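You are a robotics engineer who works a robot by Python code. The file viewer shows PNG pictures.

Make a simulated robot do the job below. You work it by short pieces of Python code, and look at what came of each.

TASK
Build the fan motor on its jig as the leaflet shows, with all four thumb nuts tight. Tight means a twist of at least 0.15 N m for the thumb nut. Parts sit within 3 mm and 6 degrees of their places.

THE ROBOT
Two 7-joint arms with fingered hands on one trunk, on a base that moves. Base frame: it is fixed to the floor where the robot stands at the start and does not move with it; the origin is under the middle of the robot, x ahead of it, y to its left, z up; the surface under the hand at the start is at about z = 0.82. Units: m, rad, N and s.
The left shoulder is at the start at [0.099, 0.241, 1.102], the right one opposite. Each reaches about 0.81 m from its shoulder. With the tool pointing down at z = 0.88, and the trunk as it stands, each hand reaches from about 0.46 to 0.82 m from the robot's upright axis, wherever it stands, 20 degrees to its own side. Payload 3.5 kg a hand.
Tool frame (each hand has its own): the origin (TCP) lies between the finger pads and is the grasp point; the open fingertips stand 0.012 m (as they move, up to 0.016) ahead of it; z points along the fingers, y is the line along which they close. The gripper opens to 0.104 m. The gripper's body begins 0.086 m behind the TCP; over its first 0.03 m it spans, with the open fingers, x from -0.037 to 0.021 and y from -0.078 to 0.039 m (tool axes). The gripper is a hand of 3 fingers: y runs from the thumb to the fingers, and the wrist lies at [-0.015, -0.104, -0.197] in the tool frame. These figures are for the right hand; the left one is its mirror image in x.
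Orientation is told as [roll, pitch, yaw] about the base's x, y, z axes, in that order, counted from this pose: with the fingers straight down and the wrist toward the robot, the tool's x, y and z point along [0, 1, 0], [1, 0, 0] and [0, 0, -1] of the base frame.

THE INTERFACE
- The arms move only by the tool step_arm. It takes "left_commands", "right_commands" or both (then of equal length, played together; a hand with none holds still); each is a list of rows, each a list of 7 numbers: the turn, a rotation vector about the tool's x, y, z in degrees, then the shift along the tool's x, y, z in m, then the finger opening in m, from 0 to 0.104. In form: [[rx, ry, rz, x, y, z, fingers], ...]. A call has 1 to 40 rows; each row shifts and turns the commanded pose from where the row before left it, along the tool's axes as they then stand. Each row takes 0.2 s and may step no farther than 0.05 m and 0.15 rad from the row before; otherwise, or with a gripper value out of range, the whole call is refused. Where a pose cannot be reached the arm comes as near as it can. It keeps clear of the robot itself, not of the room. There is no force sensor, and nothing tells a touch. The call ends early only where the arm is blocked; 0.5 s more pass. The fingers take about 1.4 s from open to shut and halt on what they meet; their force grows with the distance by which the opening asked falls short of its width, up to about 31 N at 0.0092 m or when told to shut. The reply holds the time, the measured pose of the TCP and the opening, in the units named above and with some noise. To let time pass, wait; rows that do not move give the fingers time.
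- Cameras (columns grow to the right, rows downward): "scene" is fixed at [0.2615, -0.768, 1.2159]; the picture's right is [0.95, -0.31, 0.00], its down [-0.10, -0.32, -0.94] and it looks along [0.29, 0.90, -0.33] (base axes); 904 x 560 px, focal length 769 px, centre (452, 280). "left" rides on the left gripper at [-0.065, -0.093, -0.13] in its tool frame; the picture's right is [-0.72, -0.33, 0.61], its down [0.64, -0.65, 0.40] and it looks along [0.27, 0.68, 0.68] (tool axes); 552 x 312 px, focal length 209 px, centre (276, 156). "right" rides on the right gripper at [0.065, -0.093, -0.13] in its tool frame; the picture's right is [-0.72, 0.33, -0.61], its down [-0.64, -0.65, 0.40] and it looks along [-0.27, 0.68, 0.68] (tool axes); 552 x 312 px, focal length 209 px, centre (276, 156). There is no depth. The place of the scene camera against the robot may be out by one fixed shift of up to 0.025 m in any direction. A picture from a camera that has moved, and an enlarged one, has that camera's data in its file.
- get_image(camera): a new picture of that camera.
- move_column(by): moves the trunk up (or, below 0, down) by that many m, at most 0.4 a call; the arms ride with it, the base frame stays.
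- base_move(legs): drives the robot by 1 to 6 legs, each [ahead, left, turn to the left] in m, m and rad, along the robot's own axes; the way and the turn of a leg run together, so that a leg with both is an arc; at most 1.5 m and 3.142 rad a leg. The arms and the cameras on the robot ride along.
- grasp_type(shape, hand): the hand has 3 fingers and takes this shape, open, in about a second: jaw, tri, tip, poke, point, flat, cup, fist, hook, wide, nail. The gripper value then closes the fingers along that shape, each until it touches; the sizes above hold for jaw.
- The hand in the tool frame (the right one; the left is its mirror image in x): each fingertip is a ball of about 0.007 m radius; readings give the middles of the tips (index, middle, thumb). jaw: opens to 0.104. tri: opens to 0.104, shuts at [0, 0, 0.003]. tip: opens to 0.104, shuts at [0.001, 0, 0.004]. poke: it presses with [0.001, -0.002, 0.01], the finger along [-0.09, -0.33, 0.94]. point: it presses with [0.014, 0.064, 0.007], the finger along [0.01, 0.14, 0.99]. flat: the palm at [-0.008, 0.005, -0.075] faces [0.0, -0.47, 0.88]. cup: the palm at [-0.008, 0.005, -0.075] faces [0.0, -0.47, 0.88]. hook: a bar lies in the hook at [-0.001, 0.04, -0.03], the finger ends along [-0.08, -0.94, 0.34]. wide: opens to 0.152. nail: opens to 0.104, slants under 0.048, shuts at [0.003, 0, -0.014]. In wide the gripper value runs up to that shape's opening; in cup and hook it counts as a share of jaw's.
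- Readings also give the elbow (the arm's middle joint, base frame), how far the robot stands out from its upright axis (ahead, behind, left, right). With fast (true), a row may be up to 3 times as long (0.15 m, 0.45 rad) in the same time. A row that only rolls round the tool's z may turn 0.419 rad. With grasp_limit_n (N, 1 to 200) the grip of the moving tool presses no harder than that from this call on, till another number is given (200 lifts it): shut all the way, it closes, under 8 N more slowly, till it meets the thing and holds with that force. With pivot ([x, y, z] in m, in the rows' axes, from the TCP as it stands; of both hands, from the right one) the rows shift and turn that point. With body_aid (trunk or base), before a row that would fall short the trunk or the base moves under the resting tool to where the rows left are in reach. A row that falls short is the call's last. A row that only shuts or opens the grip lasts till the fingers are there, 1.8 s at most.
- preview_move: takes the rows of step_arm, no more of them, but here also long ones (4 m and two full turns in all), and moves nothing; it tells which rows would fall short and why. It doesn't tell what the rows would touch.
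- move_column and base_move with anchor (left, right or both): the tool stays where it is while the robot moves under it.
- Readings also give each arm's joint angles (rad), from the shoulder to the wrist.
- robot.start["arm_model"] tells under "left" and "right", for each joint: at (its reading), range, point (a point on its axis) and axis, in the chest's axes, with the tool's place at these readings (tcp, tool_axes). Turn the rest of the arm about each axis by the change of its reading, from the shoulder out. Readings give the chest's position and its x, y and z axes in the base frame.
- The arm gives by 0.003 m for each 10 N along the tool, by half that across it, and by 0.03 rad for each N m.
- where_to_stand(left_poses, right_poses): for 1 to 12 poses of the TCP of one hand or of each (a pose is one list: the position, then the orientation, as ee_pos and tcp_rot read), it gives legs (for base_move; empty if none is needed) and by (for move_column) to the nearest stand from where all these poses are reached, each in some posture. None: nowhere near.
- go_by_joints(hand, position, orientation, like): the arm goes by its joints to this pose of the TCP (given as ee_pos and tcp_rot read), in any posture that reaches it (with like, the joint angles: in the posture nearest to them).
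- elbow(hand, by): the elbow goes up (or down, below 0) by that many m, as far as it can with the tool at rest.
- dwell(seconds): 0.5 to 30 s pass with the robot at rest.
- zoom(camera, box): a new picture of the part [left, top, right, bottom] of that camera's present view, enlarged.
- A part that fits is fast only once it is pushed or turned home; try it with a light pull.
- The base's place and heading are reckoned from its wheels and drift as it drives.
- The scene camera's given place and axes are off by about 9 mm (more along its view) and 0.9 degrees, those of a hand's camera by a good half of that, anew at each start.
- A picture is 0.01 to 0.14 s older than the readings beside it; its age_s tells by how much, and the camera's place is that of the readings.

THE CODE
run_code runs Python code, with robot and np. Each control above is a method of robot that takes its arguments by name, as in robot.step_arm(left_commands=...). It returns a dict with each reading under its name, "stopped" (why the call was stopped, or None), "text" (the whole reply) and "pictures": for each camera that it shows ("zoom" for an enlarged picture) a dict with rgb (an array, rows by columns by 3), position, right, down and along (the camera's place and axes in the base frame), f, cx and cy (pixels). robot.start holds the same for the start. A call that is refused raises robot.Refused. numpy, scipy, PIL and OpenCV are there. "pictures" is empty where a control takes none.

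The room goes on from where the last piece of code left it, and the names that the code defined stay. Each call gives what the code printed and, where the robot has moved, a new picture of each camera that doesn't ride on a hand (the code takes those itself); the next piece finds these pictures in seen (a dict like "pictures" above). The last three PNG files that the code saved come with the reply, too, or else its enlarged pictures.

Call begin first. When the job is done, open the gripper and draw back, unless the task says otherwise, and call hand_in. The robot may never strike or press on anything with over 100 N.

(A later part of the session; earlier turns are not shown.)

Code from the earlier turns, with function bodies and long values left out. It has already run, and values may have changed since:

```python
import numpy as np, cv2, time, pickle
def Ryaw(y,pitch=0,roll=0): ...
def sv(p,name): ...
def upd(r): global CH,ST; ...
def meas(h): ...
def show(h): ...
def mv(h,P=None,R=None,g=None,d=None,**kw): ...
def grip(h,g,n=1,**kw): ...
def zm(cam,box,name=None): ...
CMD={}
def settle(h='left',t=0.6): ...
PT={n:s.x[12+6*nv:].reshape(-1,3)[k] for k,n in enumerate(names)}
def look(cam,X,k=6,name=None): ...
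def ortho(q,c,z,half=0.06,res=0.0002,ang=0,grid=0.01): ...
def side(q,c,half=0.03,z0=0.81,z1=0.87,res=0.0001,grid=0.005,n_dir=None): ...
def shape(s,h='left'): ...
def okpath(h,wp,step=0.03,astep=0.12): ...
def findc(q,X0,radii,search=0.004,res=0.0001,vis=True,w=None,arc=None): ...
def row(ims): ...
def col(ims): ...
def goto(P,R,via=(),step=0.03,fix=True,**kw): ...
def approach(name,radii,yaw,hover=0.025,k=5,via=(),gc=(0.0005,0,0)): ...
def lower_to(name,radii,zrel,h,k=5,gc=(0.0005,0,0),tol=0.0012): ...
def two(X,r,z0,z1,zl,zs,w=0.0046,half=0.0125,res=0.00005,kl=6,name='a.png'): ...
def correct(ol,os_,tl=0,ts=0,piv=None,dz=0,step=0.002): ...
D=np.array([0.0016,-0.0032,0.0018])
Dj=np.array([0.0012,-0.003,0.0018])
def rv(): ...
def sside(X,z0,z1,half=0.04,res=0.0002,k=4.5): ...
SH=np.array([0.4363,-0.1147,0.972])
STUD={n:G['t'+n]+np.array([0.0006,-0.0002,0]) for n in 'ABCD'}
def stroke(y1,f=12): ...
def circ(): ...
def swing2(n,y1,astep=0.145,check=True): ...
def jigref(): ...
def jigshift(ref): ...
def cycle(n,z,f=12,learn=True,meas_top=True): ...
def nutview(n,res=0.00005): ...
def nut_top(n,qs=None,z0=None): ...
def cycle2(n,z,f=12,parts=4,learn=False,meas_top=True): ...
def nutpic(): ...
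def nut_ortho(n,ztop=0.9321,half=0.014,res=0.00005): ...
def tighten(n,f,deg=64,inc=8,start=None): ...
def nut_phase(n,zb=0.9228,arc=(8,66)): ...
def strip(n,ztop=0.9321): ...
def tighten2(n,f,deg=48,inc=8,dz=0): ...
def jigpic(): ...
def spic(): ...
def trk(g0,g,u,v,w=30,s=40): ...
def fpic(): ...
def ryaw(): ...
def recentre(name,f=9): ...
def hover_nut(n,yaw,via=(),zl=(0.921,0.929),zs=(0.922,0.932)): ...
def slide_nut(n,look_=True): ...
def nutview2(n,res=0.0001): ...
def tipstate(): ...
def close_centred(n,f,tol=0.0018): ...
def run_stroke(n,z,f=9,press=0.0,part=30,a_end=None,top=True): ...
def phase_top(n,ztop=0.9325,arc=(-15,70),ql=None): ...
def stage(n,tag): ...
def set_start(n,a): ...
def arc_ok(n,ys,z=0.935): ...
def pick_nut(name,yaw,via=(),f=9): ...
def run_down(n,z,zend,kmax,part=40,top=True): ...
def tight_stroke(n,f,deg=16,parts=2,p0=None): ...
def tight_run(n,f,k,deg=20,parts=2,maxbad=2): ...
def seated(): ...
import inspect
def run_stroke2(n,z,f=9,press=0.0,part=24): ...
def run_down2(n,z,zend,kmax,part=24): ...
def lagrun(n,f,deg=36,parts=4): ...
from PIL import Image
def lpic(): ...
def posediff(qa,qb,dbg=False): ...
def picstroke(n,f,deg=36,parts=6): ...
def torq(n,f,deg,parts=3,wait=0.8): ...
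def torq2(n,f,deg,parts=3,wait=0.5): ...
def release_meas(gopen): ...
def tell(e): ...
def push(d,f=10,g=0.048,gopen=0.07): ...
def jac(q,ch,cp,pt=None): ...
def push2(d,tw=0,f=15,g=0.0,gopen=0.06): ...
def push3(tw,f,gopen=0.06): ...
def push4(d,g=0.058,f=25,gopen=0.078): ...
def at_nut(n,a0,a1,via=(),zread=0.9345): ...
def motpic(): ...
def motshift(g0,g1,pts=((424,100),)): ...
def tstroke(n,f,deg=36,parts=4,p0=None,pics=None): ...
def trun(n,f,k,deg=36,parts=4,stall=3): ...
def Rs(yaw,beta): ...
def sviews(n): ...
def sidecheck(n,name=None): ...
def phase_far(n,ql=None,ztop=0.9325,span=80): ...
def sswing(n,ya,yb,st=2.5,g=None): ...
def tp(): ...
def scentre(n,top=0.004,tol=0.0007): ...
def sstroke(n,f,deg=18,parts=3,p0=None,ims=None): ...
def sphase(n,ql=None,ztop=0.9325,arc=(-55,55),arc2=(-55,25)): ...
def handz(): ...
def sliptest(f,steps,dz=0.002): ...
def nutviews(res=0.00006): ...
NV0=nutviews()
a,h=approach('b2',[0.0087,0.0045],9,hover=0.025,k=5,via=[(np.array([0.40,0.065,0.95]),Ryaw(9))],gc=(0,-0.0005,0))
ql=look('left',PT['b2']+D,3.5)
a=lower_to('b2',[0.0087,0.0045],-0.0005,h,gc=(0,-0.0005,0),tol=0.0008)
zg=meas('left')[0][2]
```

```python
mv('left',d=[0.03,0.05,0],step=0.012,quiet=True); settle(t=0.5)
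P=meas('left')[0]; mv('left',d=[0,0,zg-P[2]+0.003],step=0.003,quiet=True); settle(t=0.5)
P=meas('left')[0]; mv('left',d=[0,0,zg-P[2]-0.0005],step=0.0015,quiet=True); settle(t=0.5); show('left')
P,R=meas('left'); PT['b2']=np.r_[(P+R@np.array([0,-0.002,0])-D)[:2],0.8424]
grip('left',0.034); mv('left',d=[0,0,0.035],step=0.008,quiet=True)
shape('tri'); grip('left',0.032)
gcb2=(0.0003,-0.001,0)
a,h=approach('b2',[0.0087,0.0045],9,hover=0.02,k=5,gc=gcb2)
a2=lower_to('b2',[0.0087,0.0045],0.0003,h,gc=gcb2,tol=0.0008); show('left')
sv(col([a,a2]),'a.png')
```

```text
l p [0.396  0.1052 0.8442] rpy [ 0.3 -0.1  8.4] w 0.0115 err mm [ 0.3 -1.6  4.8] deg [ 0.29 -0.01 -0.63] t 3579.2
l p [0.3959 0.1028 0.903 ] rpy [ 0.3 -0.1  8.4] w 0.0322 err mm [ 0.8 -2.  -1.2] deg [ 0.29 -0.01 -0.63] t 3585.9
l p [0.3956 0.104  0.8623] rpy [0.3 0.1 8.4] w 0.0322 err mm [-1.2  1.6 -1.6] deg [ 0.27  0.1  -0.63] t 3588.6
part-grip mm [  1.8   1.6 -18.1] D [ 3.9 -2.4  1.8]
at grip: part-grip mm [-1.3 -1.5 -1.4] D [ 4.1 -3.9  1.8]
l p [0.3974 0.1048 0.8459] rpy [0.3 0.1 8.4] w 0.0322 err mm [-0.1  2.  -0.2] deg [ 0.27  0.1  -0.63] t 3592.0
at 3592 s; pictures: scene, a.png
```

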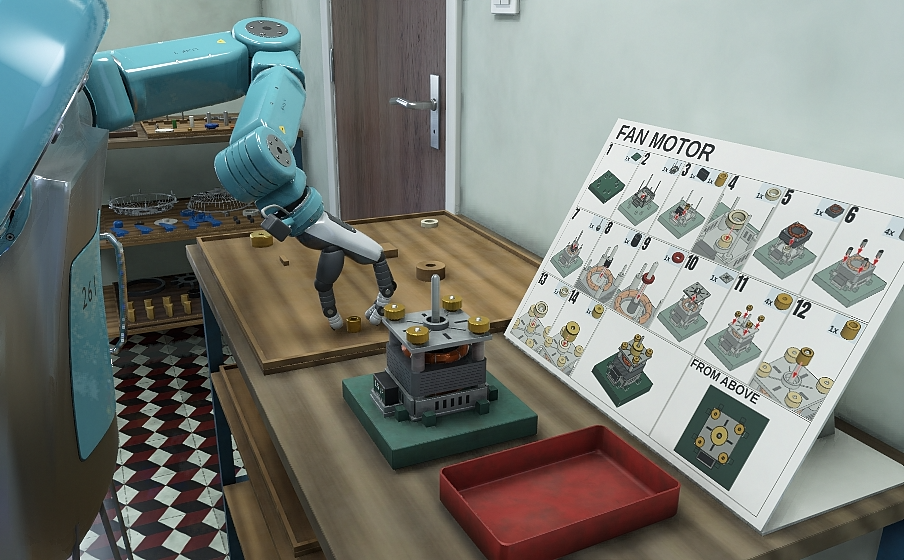

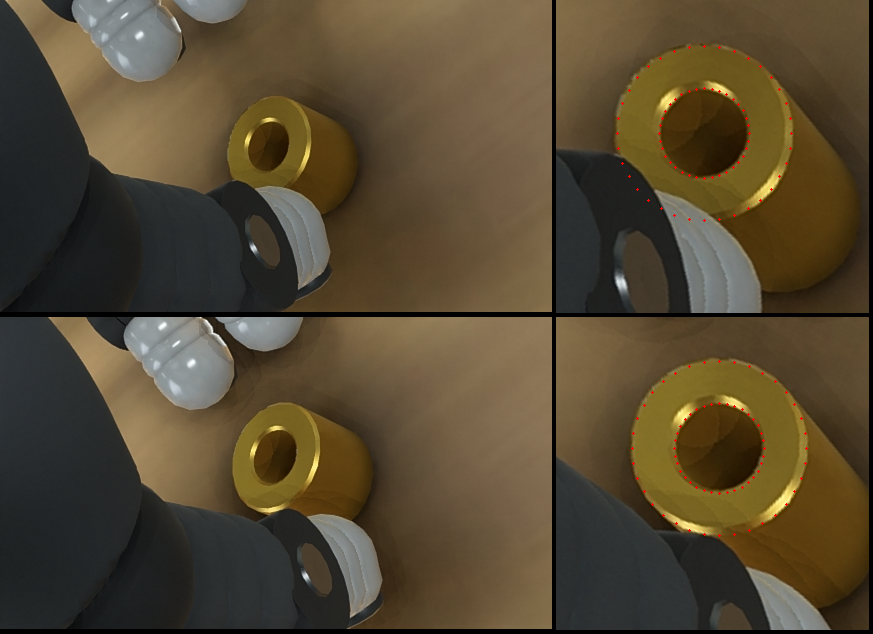

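```python
mv('left',d=[0,-0.0005,-0.0018],step=0.002,quiet=True); settle(t=0.5); show('left')
grip('left',0.0,grasp_limit_n=7); settle(t=0.5); print((np.array(ST['left_fingertips'])*1000).round(1).tolist(),circ())
ZG=meas('left')[0][2]
mv('left',d=[0,0,0.02],step=0.005,quiet=True); settle(t=0.5); print((np.array(ST['left_fingertips'])*1000).round(1).tolist())
P=meas('left')[0]
sv(row([look('left',P-[0,0,0.005],5)['rgb'],look('scene',P-D-[0,0,0.005],6)['rgb'][120:432,200:700]]),'a.png')
```

```text
l p [0.3974 0.1057 0.8434] rpy [0.3 0.1 8.4] w 0.0322 err mm [-0.1  3.4 -0.9] deg [ 0.27  0.1  -0.63] t 3592.9
[[-9.1, 12.0, 4.0], [9.7, 12.0, 3.6], [0.4, -13.6, 2.9]] [0.0003 0.0009 0.    ]
[[-9.1, 12.0, 4.0], [9.7, 12.0, 3.6], [0.4, -13.6, 2.9]]
at 3596 s; pictures: scene, a.png
```

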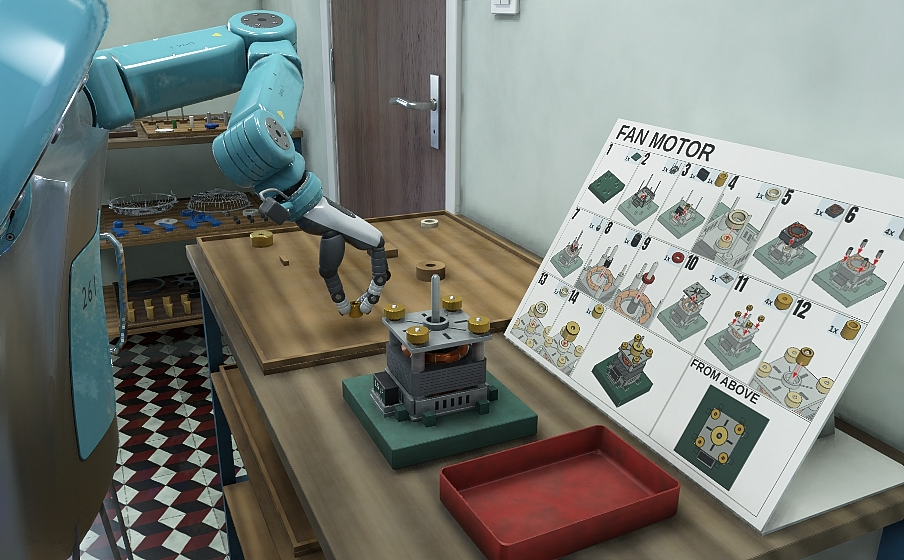

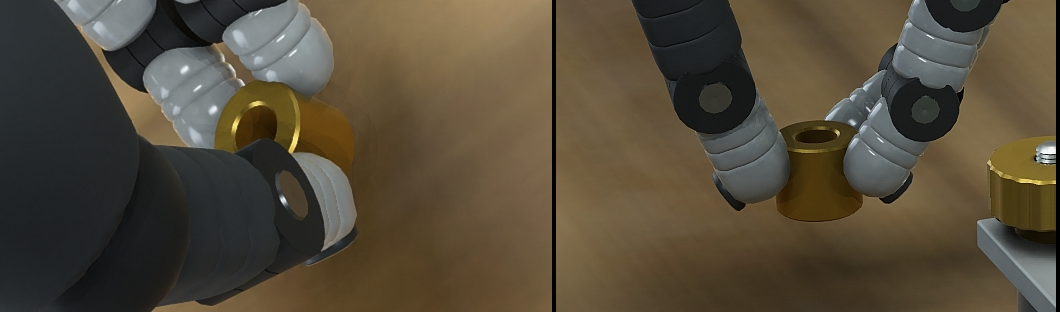

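```python
mv('left',d=[0,0,0.14],step=0.015,quiet=True)
Rg=Ryaw(-30); gcb=np.array([0.0003,0.0003,0])
goto(SH+Dj+[0,0,0.04]-Rg@gcb,Rg,via=[(np.array([0.42,0.02,1.015]),Ryaw(-10))],step=0.015,fix=False)
goto(SH+Dj+[0,0,0.0148+0.0045]-Rg@gcb,Rg,step=0.006)
print((np.array(ST['left_fingertips'])*1000).round(1).tolist())
two(SH,0.009,0.96,0.997,(0.935,0.955),(0.945,0.965),w=0.0078)
```

```text
l p [ 0.4367 -0.1196  1.0136] rpy [  0.1   0.2 -30.8] w 0.0079 err mm [-0.4 -1.8 -0.2] deg [ 0.19  0.09 -0.77] t 3602.8
l p [ 0.4374 -0.1172  0.9932] rpy [  0.1   0.2 -30.8] w 0.0074 err mm [0.3 0.6 0.1] deg [ 0.19  0.09 -0.77] t 3604.6
[[-9.1, 10.3, 4.0], [8.0, 11.6, 4.0], [-0.2, -13.7, 2.7]]
l rod at 0.88; s rod at 0.82; axis at px 250.0 and 754.0000000000001  mm/px 0.05
at 3605 s; pictures: scene, a.png
```

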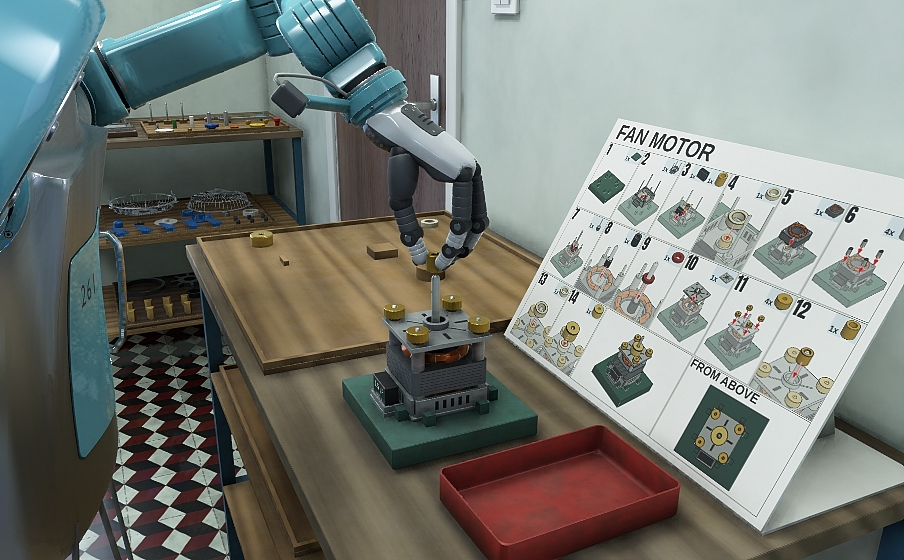

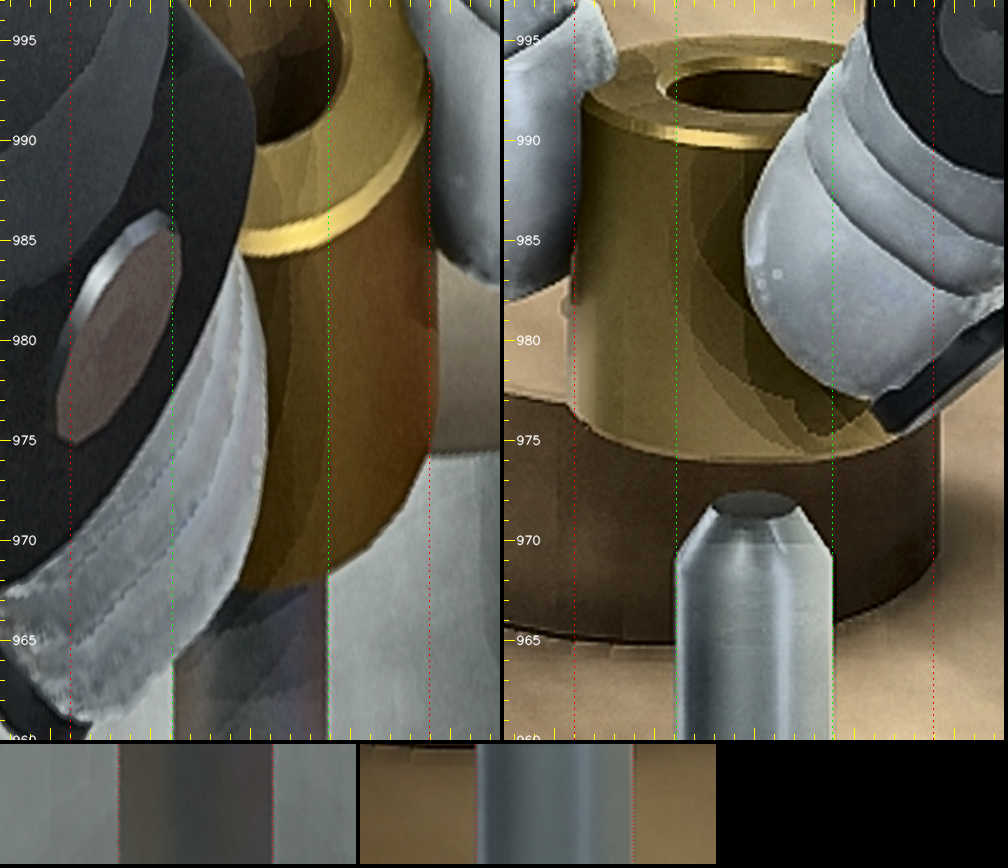

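```python
correct(0.5,-0.35,-1.9,2.8,piv=0.0148,dz=-2)
two(SH,0.009,0.96,0.997,(0.935,0.955),(0.945,0.965),w=0.0078)
```

```text
move mm [-0.39 -0.02 -2.04] tilt [3.5 2.2]
l p [ 0.4352 -0.1188  0.9916] rpy [  3.7  -1.8 -30.8] w 0.0078 err mm [-1.5 -1.   0.5] deg [ 0.18  0.12 -0.76] t 3605.4
l rod at 1.03; s rod at 0.82; axis at px 250.0 and 754.0000000000001  mm/px 0.05
at 3606 s; pictures: scene, a.png
```

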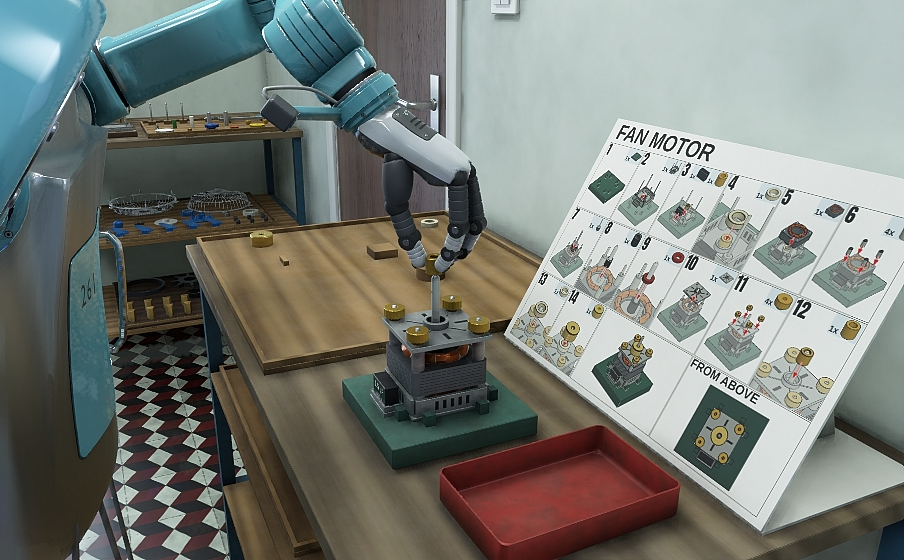

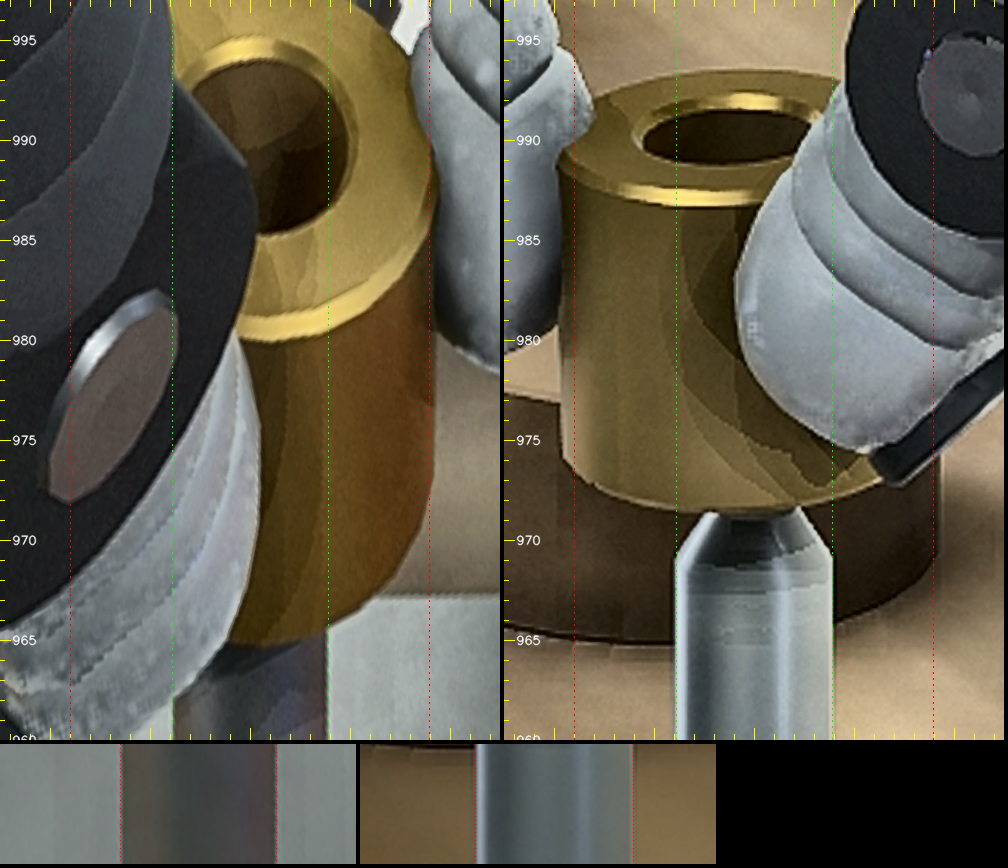

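```python
z_start=meas('left')[0][2]; c_start=CMD['left'][0][2]
correct(0.25,-0.7,0,0,piv=0.0148,dz=-3)
def slide(total,step=0.003,maxlag=0.0035):
    log=[]
    while c_start-CMD['left'][0][2]<total-1e-5:
        d=min(step,total-(c_start-CMD['left'][0][2])); mv('left',d=[0,0,-d],step=0.0015,quiet=True); P=meas('left')[0]
        lag=(c_start-CMD['left'][0][2])-(z_start-P[2]); log.append((round((z_start-P[2])*1000,1),round(lag*1000,1)))
        if ST['stopped'] or lag>maxlag: print('LAG'); break
    print([(float(a),float(b)) for a,b in log],(np.array(ST['left_fingertips'])*1000).round(1).tolist())
slide(0.012); slide(0.044,step=0.008); settle(t=0.5); show('left')
sv(row([sside(SH,0.91,0.98,0.035,0.00012,6),look('left',np.r_[SH[:2],0.93]+Dj,4)['rgb']]),'a.png')
```

```text
move mm [ 0.82  0.34 -3.  ] tilt [ 0. -0.]
l p [ 0.4367 -0.1196  0.988 ] rpy [  3.6  -1.6 -30.7] w 0.0079 err mm [-0.8 -2.1 -0.1] deg [ 0.17  0.33 -0.65] t 3607.0
[(7.5, -1.5), (9.2, -0.2), (13.1, -1.1)] [[-9.3, 11.7, 4.2], [9.5, 11.6, 4.3], [-1.3, -13.6, 3.2]]
[(19.9, 0.1), (28.0, -0.0), (36.0, -0.0), (43.6, 0.4)] [[-9.3, 11.7, 4.2], [9.5, 11.6, 4.3], [-1.0, -12.7, 3.1]]
l p [ 0.436  -0.1183  0.948 ] rpy [  3.6  -1.6 -30.7] w 0.008 err mm [-1.5 -0.8  0.9] deg [ 0.17  0.33 -0.65] t 3616.7
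at 3617 s; pictures: scene, a.png
```

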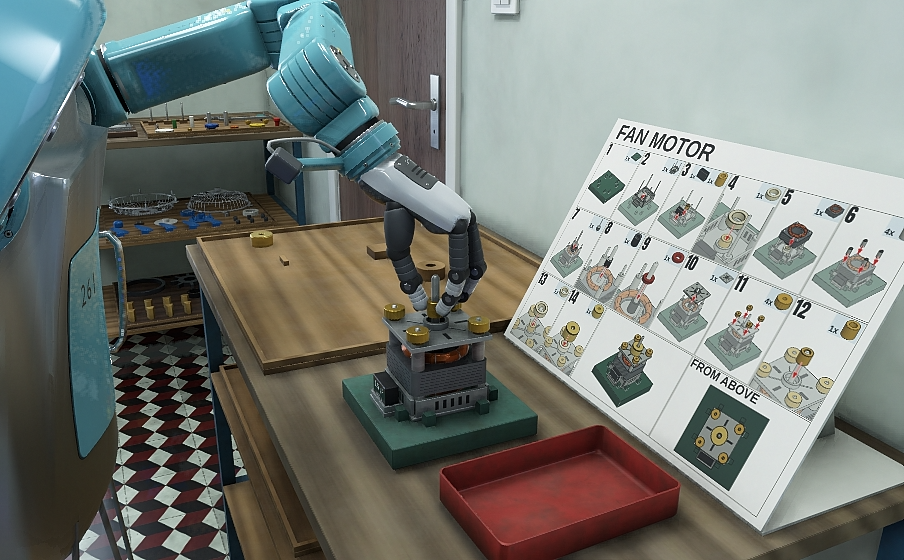

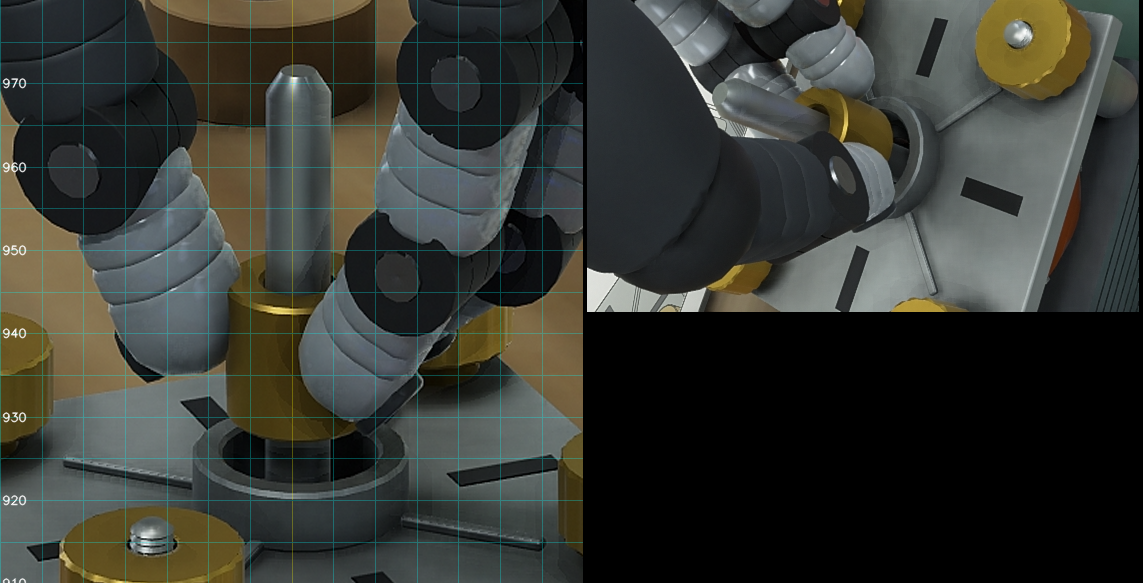

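```python
slide(0.0535,step=0.002,maxlag=0.003); settle(t=0.5); show('left')
sv(row([sside(SH,0.91,0.98,0.035,0.00012,6),look('left',np.r_[SH[:2],0.93]+Dj,4)['rgb']]),'a.png')
```

```text
[(46.8, -0.8), (48.6, -0.6), (50.8, -0.8), (51.3, 0.7), (52.3, 1.2)] [[-9.3, 11.7, 4.2], [9.5, 11.6, 4.3], [0.0, -13.2, 3.1]]
l p [ 0.4364 -0.1191  0.9382] rpy [  3.7  -1.7 -30.8] w 0.0095 err mm [-1.1 -1.6  0.6] deg [ 0.19  0.25 -0.7 ] t 3620.5
at 3620 s; pictures: scene, a.png
```

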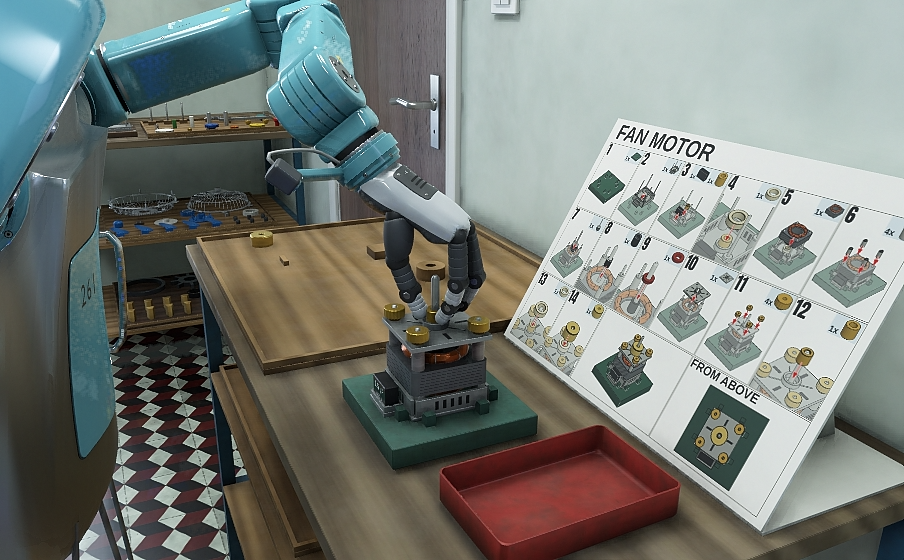

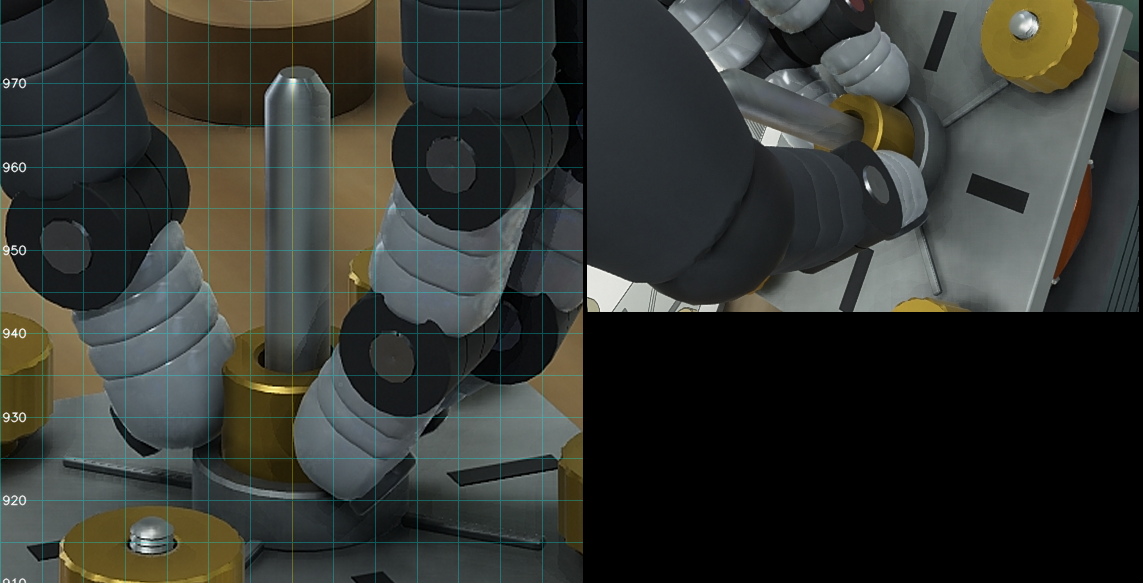

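```python
grip('left',0.024); settle(t=0.5)
i1=sside(SH,0.91,0.95,0.025,0.00008,6)
mv('left',d=[0,0,0.06],step=0.008,quiet=True); settle(t=0.5)
i2=sside(SH,0.91,0.95,0.025,0.00008,6)
sv(row([i1,i2]),'a.png')
q=zm('scene',[740,345,850,425]); Image.fromarray(np.asarray(q['rgb']).astype(np.uint8)).save('b.png')
q=zm('scene',[505,295,615,385]); Image.fromarray(np.asarray(q['rgb']).astype(np.uint8)).save('c.png')
```

```text
at 3625 s; pictures: scene, a.png, b.png, c.png
```

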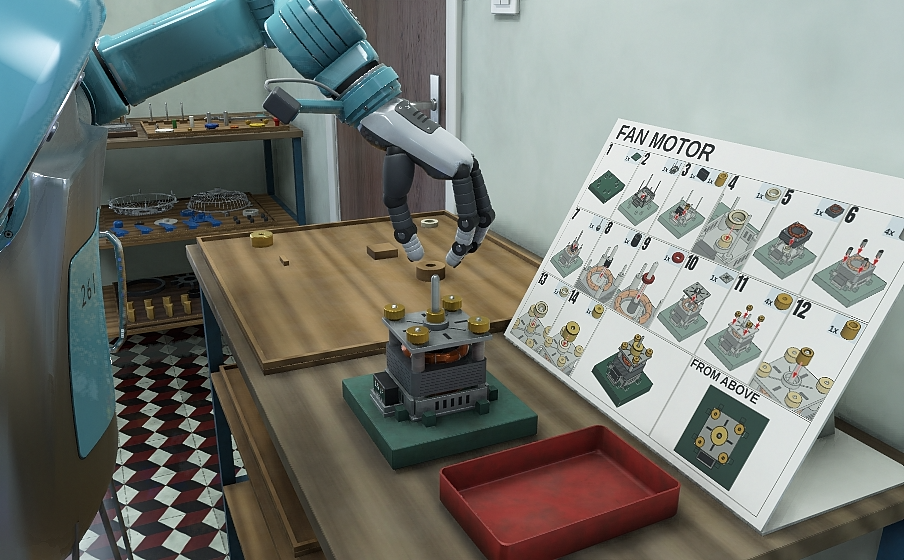

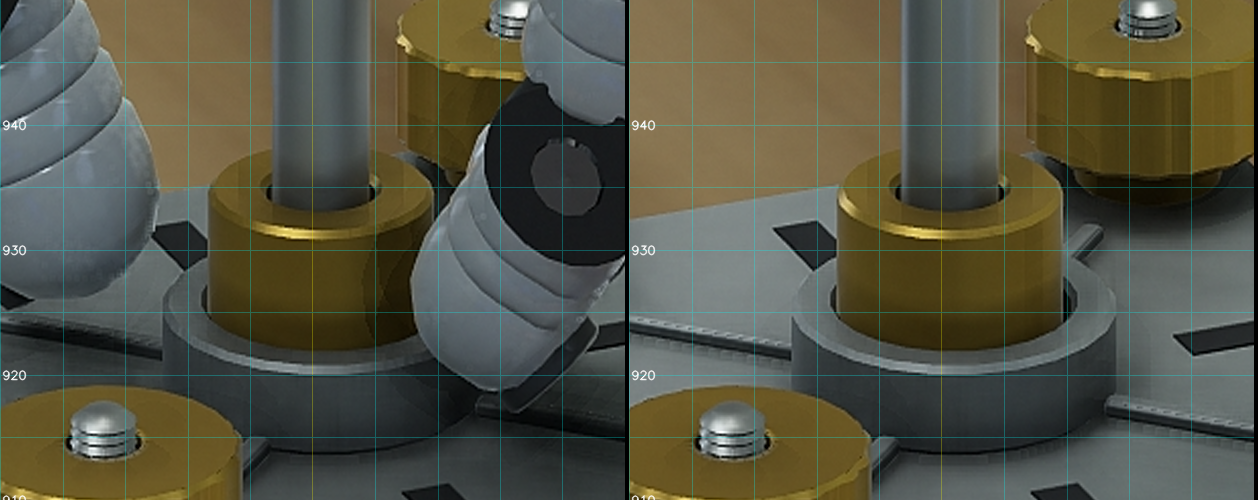

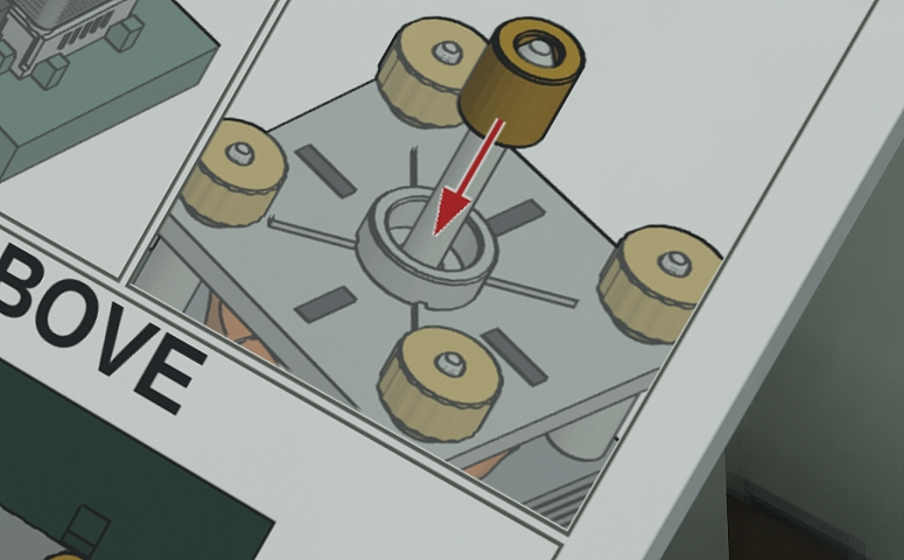

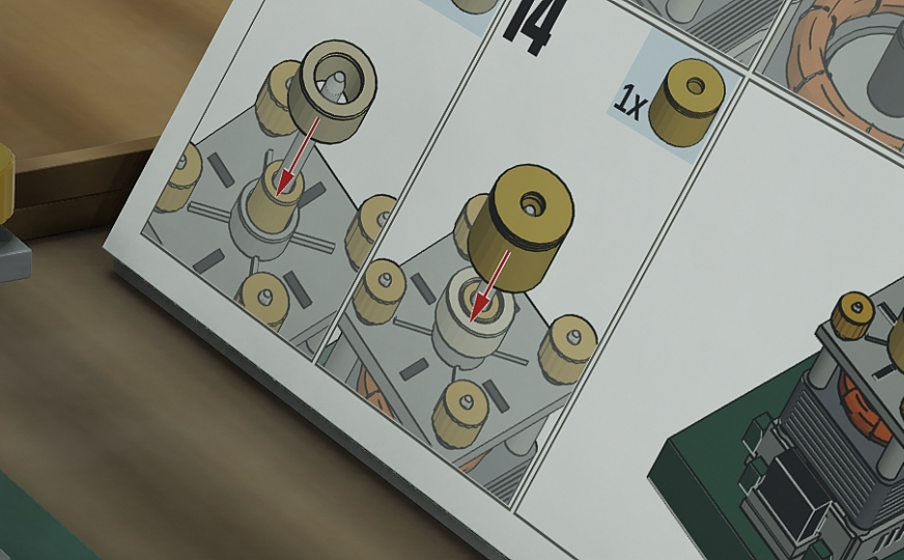

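```python
mv('left',d=[0,0,0.03],quiet=True); grip('left',0.048)
gcf=(0.0003,-0.0005,0)
via=[(np.array([0.47,0.10,1.03]),Ryaw(10)),(np.array([0.57,0.45,0.96]),Ryaw(35))]
print(okpath('left',via+[(PT['f2']+D+[0,0,0.06],Ryaw(35)),(PT['f2']+D,Ryaw(35))],0.03,0.12)[0])
a,h=approach('f2',[0.0157,0.0098],35,hover=0.028,k=4,via=via,gc=gcf)
print(h); sv(col([a,row([look('left',PT['f2']+D,2)['rgb'],look('scene',PT['f2']+[0,0,0.01],6)['rgb'][120:432,200:700]])]),'a.png')
```

```text
True
l p [0.6262 0.5448 0.9081] rpy [ 0.2 -0.3 34.1] w 0.046 err mm [ 9.2 -3.7  3.5] deg [ 0.38 -0.15 -0.85] t 3632.6
l p [0.6164 0.549  0.8637] rpy [ 0.3 -0.2 34.4] w 0.046 err mm [-0.6  0.5 -0.9] deg [ 0.38  0.05 -0.62] t 3634.2
part-grip mm [  2.5  -1.9 -27.1] D [ 3.5 -4.6  1.8]
0.02710049680027471
at 3635 s; pictures: scene, a.png
```

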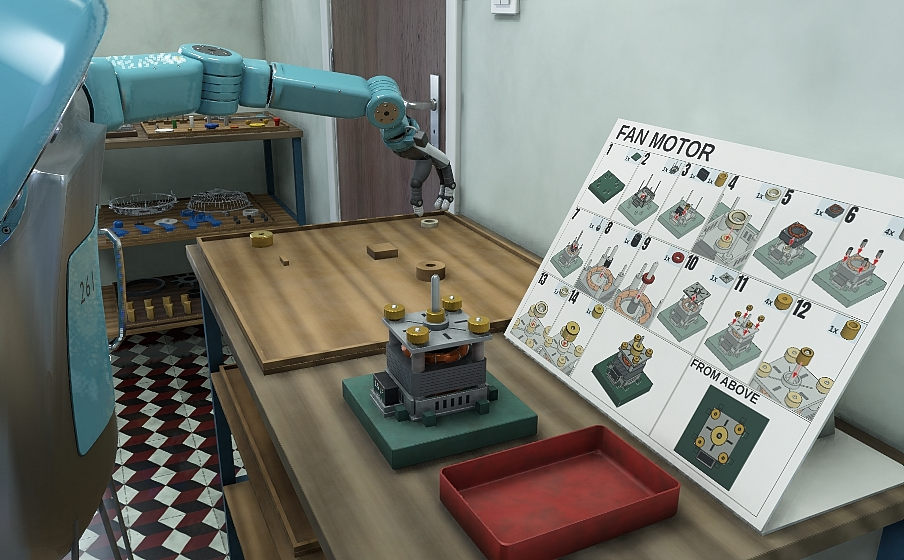

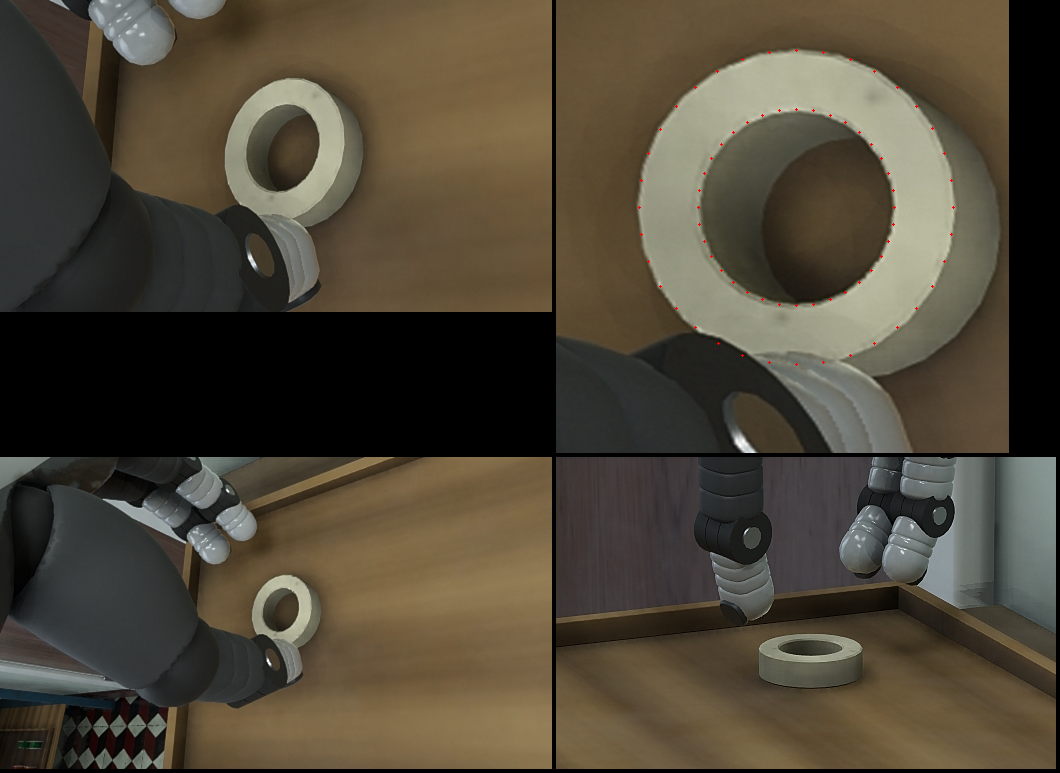

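```python
a=lower_to('f2',[0.0157,0.0098],0.0055,h,k=4,gc=gcf,tol=0.001); show('left')
P=meas('left')[0]; mv('left',d=[0,0,(0.8402-P[2])],step=0.0015,quiet=True); settle(t=0.5); show('left')
i0=look('scene',PT['f2']+[0,0,0.005],6)['rgb'][160:400,280:620]
grip('left',0.0,grasp_limit_n=8); settle(t=0.5); print((np.array(ST['left_fingertips'])*1000).round(1).tolist(),circ()); ZG=meas('left')[0][2]; print(ZG)
i1=look('scene',PT['f2']+[0,0,0.005],6)['rgb'][160:400,280:620]
mv('left',d=[0,0,0.02],step=0.005,quiet=True); settle(t=0.5); print((np.array(ST['left_fingertips'])*1000).round(1).tolist())
P=meas('left')[0]
sv(col([row([i0,i1]),row([look('left',P-[0,0,0.005],4)['rgb'],look('scene',P-D-[0,0,0.005],6)['rgb'][120:432,200:700]])]),'a.png')
```

```text
at grip: part-grip mm [-0.  -1.1 -6.2] D [ 4.2 -4.3  1.8]
l p [0.6204 0.5462 0.8426] rpy [ 0.3 -0.2 34.3] w 0.046 err mm [ 1.   0.5 -0.4] deg [ 0.38  0.05 -0.74] t 3637.4
l p [0.6198 0.5482 0.8411] rpy [ 0.2 -0.2 34.3] w 0.046 err mm [0.4 2.5 0.5] deg [ 0.29 -0.01 -0.74] t 3638.6
[[-8.0, 19.2, 4.0], [8.3, 21.7, 4.5], [0.7, -20.2, 2.1]] [0.0031 0.001  0.    ]
0.8411
[[-8.0, 19.2, 4.0], [8.9, 20.9, 4.3], [0.7, -20.2, 2.1]]
at 3642 s; pictures: scene, a.png
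```

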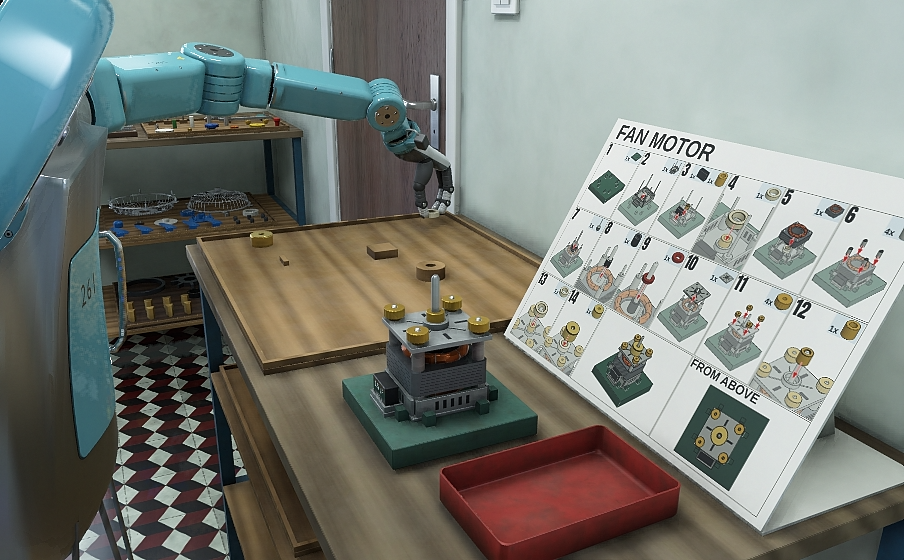

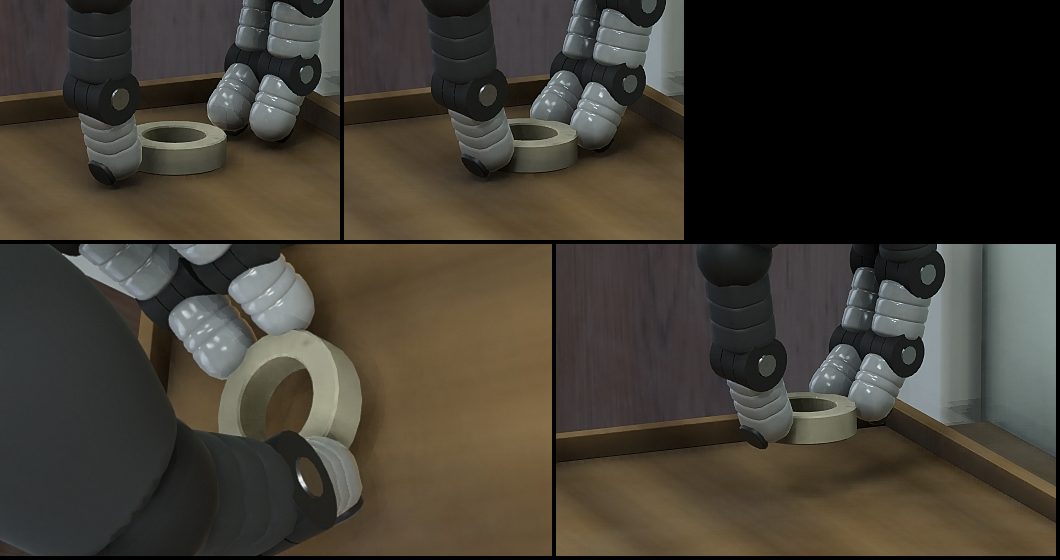

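```python
def handpic(): return np.asarray(zm('left',[225,160,335,250])['rgb']).astype(np.uint8)
h0=handpic(); settle(t=3); h1=handpic()
def ringpos():
    P,R=meas('left'); X0=P+R@np.array([0.001,0,0.0045]); ql=look('left',X0,5); X,a=findc(ql,X0,[0.0157,0.0098],0.005); return (R.T@(X-P)*1000).round(2)
r0=ringpos(); settle(t=2); r1=ringpos(); print(r0,r1)
if np.abs(r1-r0).max()<0.3:
    mv('left',d=[0,0,0.04],step=0.01,quiet=True)
    Rg=Ryaw(8); gcr_=np.r_[r1[:2]/1000,0]
    goto(SH+Dj+[0,0,0.04]-Rg@gcr_,Rg,via=[(np.array([0.56,0.42,0.92]),Ryaw(30)),(np.array([0.46,0.10,1.02]),Ryaw(12))],step=0.015,fix=False)
    print(ringpos())
    goto(SH+Dj+[0,0,0.0125+0.005]-Rg@gcr_,Rg,step=0.006)
    two(SH,0.016,0.958,0.995,(0.940,0.955),(0.945,0.965),w=0.0078,half=0.02,res=0.00008)
sv(row([h0,h1,handpic()]),'b.png')
```

```text
[ 0.7  -0.81  4.5 ] [ 0.7  -0.81  4.5 ]
l p [ 0.4329 -0.1172  1.0129] rpy [ 0.1 -0.3  7.3] w 0.0242 err mm [-5.5  1.1 -0.9] deg [ 0.16 -0.33 -0.72] t 3659.4
[ 1.5  -0.74  4.5 ]
l p [ 0.4375 -0.1196  0.9911] rpy [0.4 0.2 7.3] w 0.0242 err mm [-2.7 -1.1 -2.7] deg [ 0.37  0.22 -0.67] t 3662.3
l rod at 2.02; s rod at 0.73; axis at px 249.99999999999997 and 753.9999999999999  mm/px 0.08
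at 3662 s; pictures: scene, a.png, b.png
```

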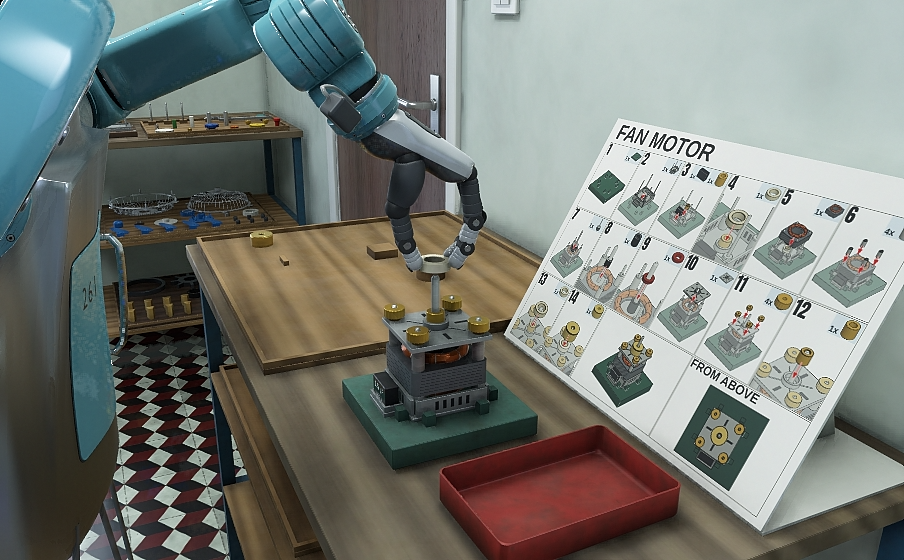

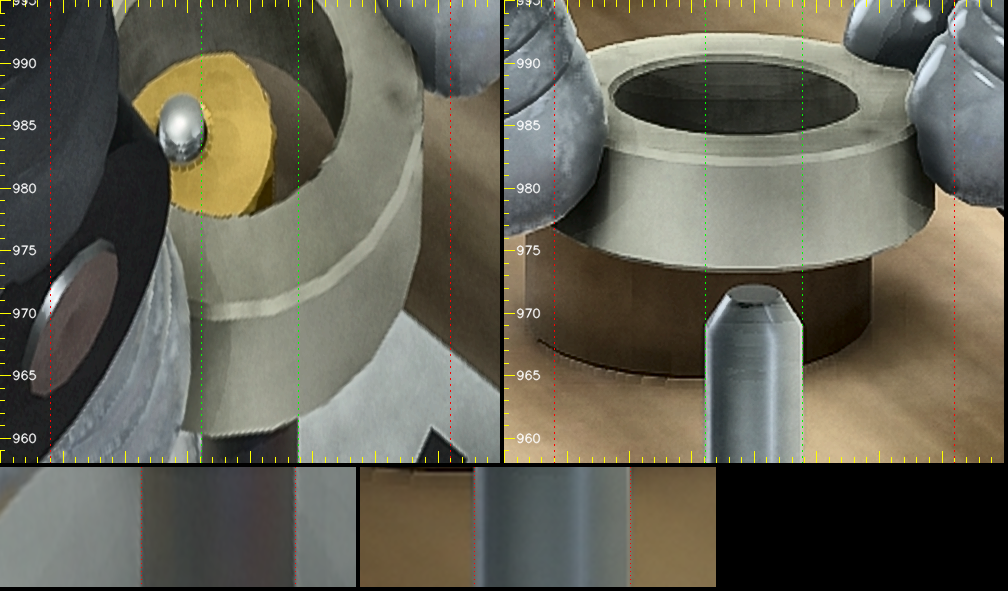

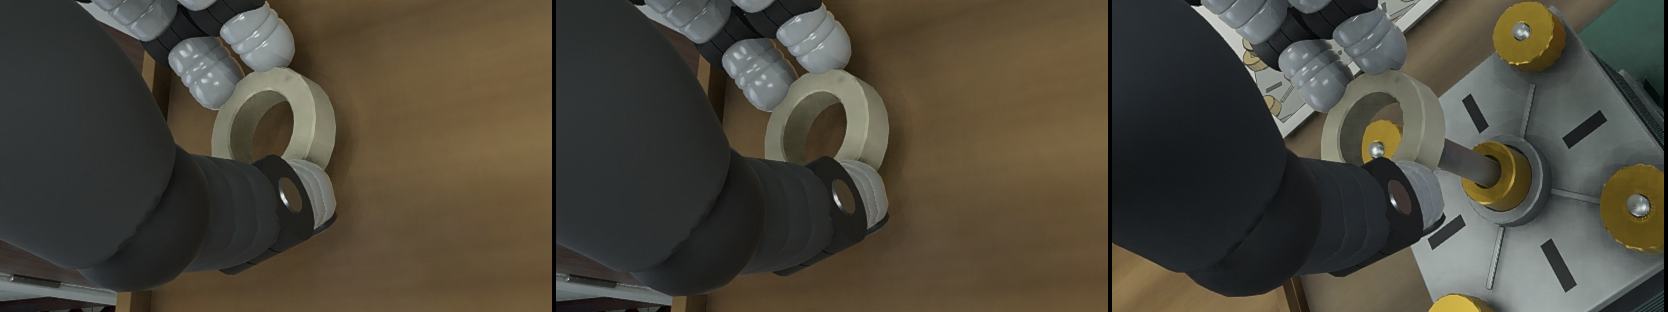

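```python
correct(-2.0,-1.45,0,0,piv=0.012,dz=-10)
mv('left',d=[0,0,-0.030],step=0.005,quiet=True); settle(t=0.5); show('left')
two(SH,0.0158,0.92,0.96,(0.962,0.972),(0.955,0.968),w=0.0078,half=0.02,res=0.00008)
Image.fromarray(handpic()).save('b.png')
```

```text
move mm [  1.   -1.8 -10. ] tilt [ 0. -0.]
l p [ 0.4382 -0.1197  0.9813] rpy [0.4 0.2 7.3] w 0.0242 err mm [-3.   0.6 -2.5] deg [ 0.37  0.22 -0.67] t 3663.8
l p [ 0.4373 -0.1207  0.9524] rpy [0.4 0.2 7.3] w 0.0248 err mm [-3.9 -0.4 -1.4] deg [ 0.37  0.22 -0.67] t 3666.7
l rod at 2.12; s rod at 0.73; axis at px 249.99999999999997 and 753.9999999999999  mm/px 0.08
at 3667 s; pictures: scene, a.png, b.png
```

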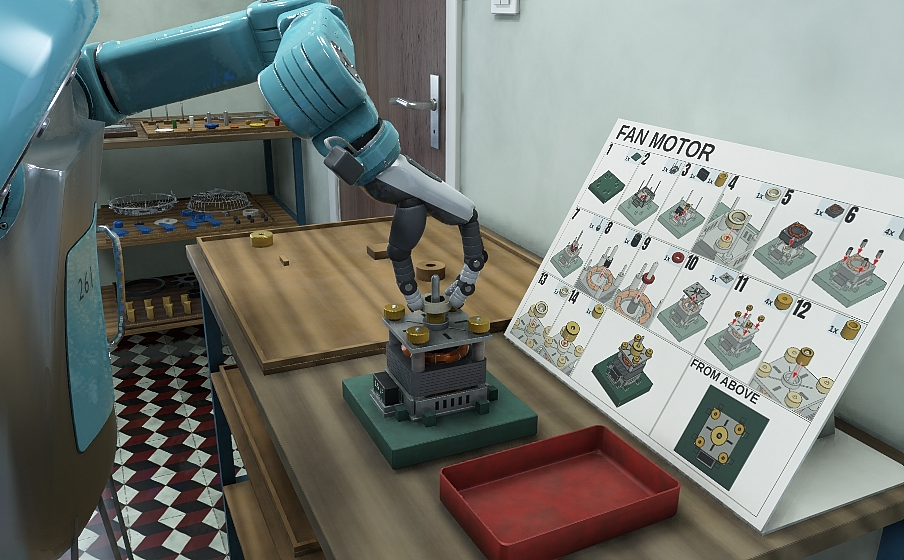

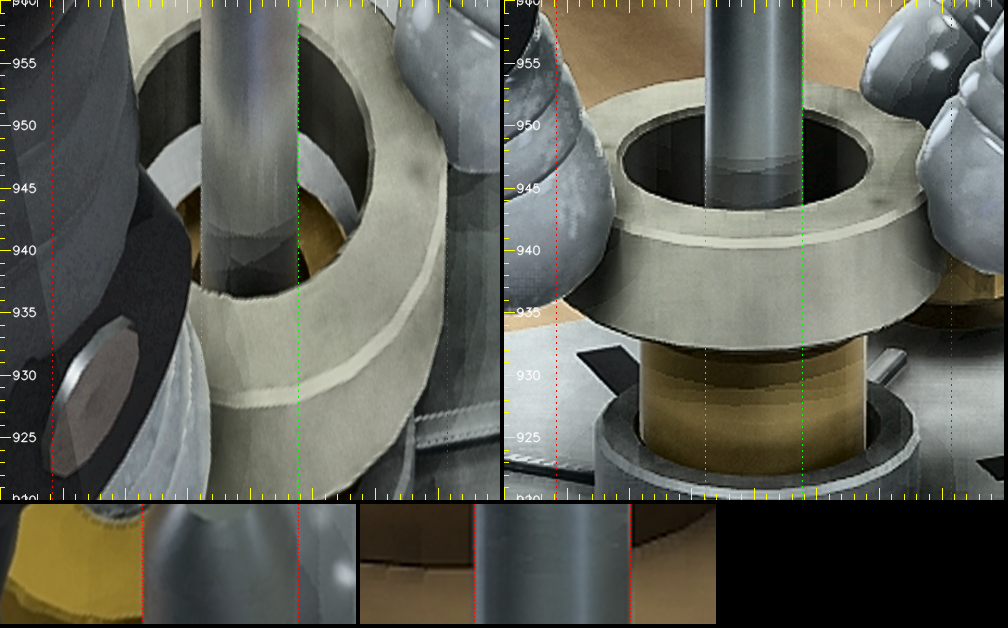

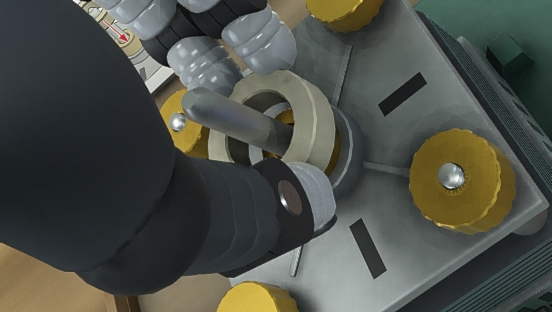

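```python
z_start=meas('left')[0][2]; c_start=CMD['left'][0][2]
correct(-0.1,-0.6,0,0,piv=0.012,dz=-2)
slide(0.0128,step=0.002,maxlag=0.0028); settle(t=0.5); show('left')
sv(row([sside(SH,0.91,0.96,0.03,0.0001,6),handpic()]),'a.png')
```

```text
move mm [ 0.8  0.6 -2. ] tilt [ 0. -0.]
l p [ 0.4382 -0.119   0.9512] rpy [0.4 0.2 7.3] w 0.0248 err mm [-3.8  0.7 -0.6] deg [ 0.37  0.22 -0.67] t 3667.6
[(4.0, -0.0), (5.8, 0.2), (7.3, 0.7), (10.5, -0.5), (12.4, -0.4), (12.0, 0.8)] [[-8.5, 17.9, 4.2], [7.7, 20.7, 3.5], [0.0, -20.1, 3.4]]
l p [ 0.4375 -0.1191  0.9403] rpy [0.5 0.1 7.3] w 0.025 err mm [-4.5  0.6 -0.7] deg [ 0.44  0.17 -0.72] t 3672.6
at 3673 s; pictures: scene, a.png
```

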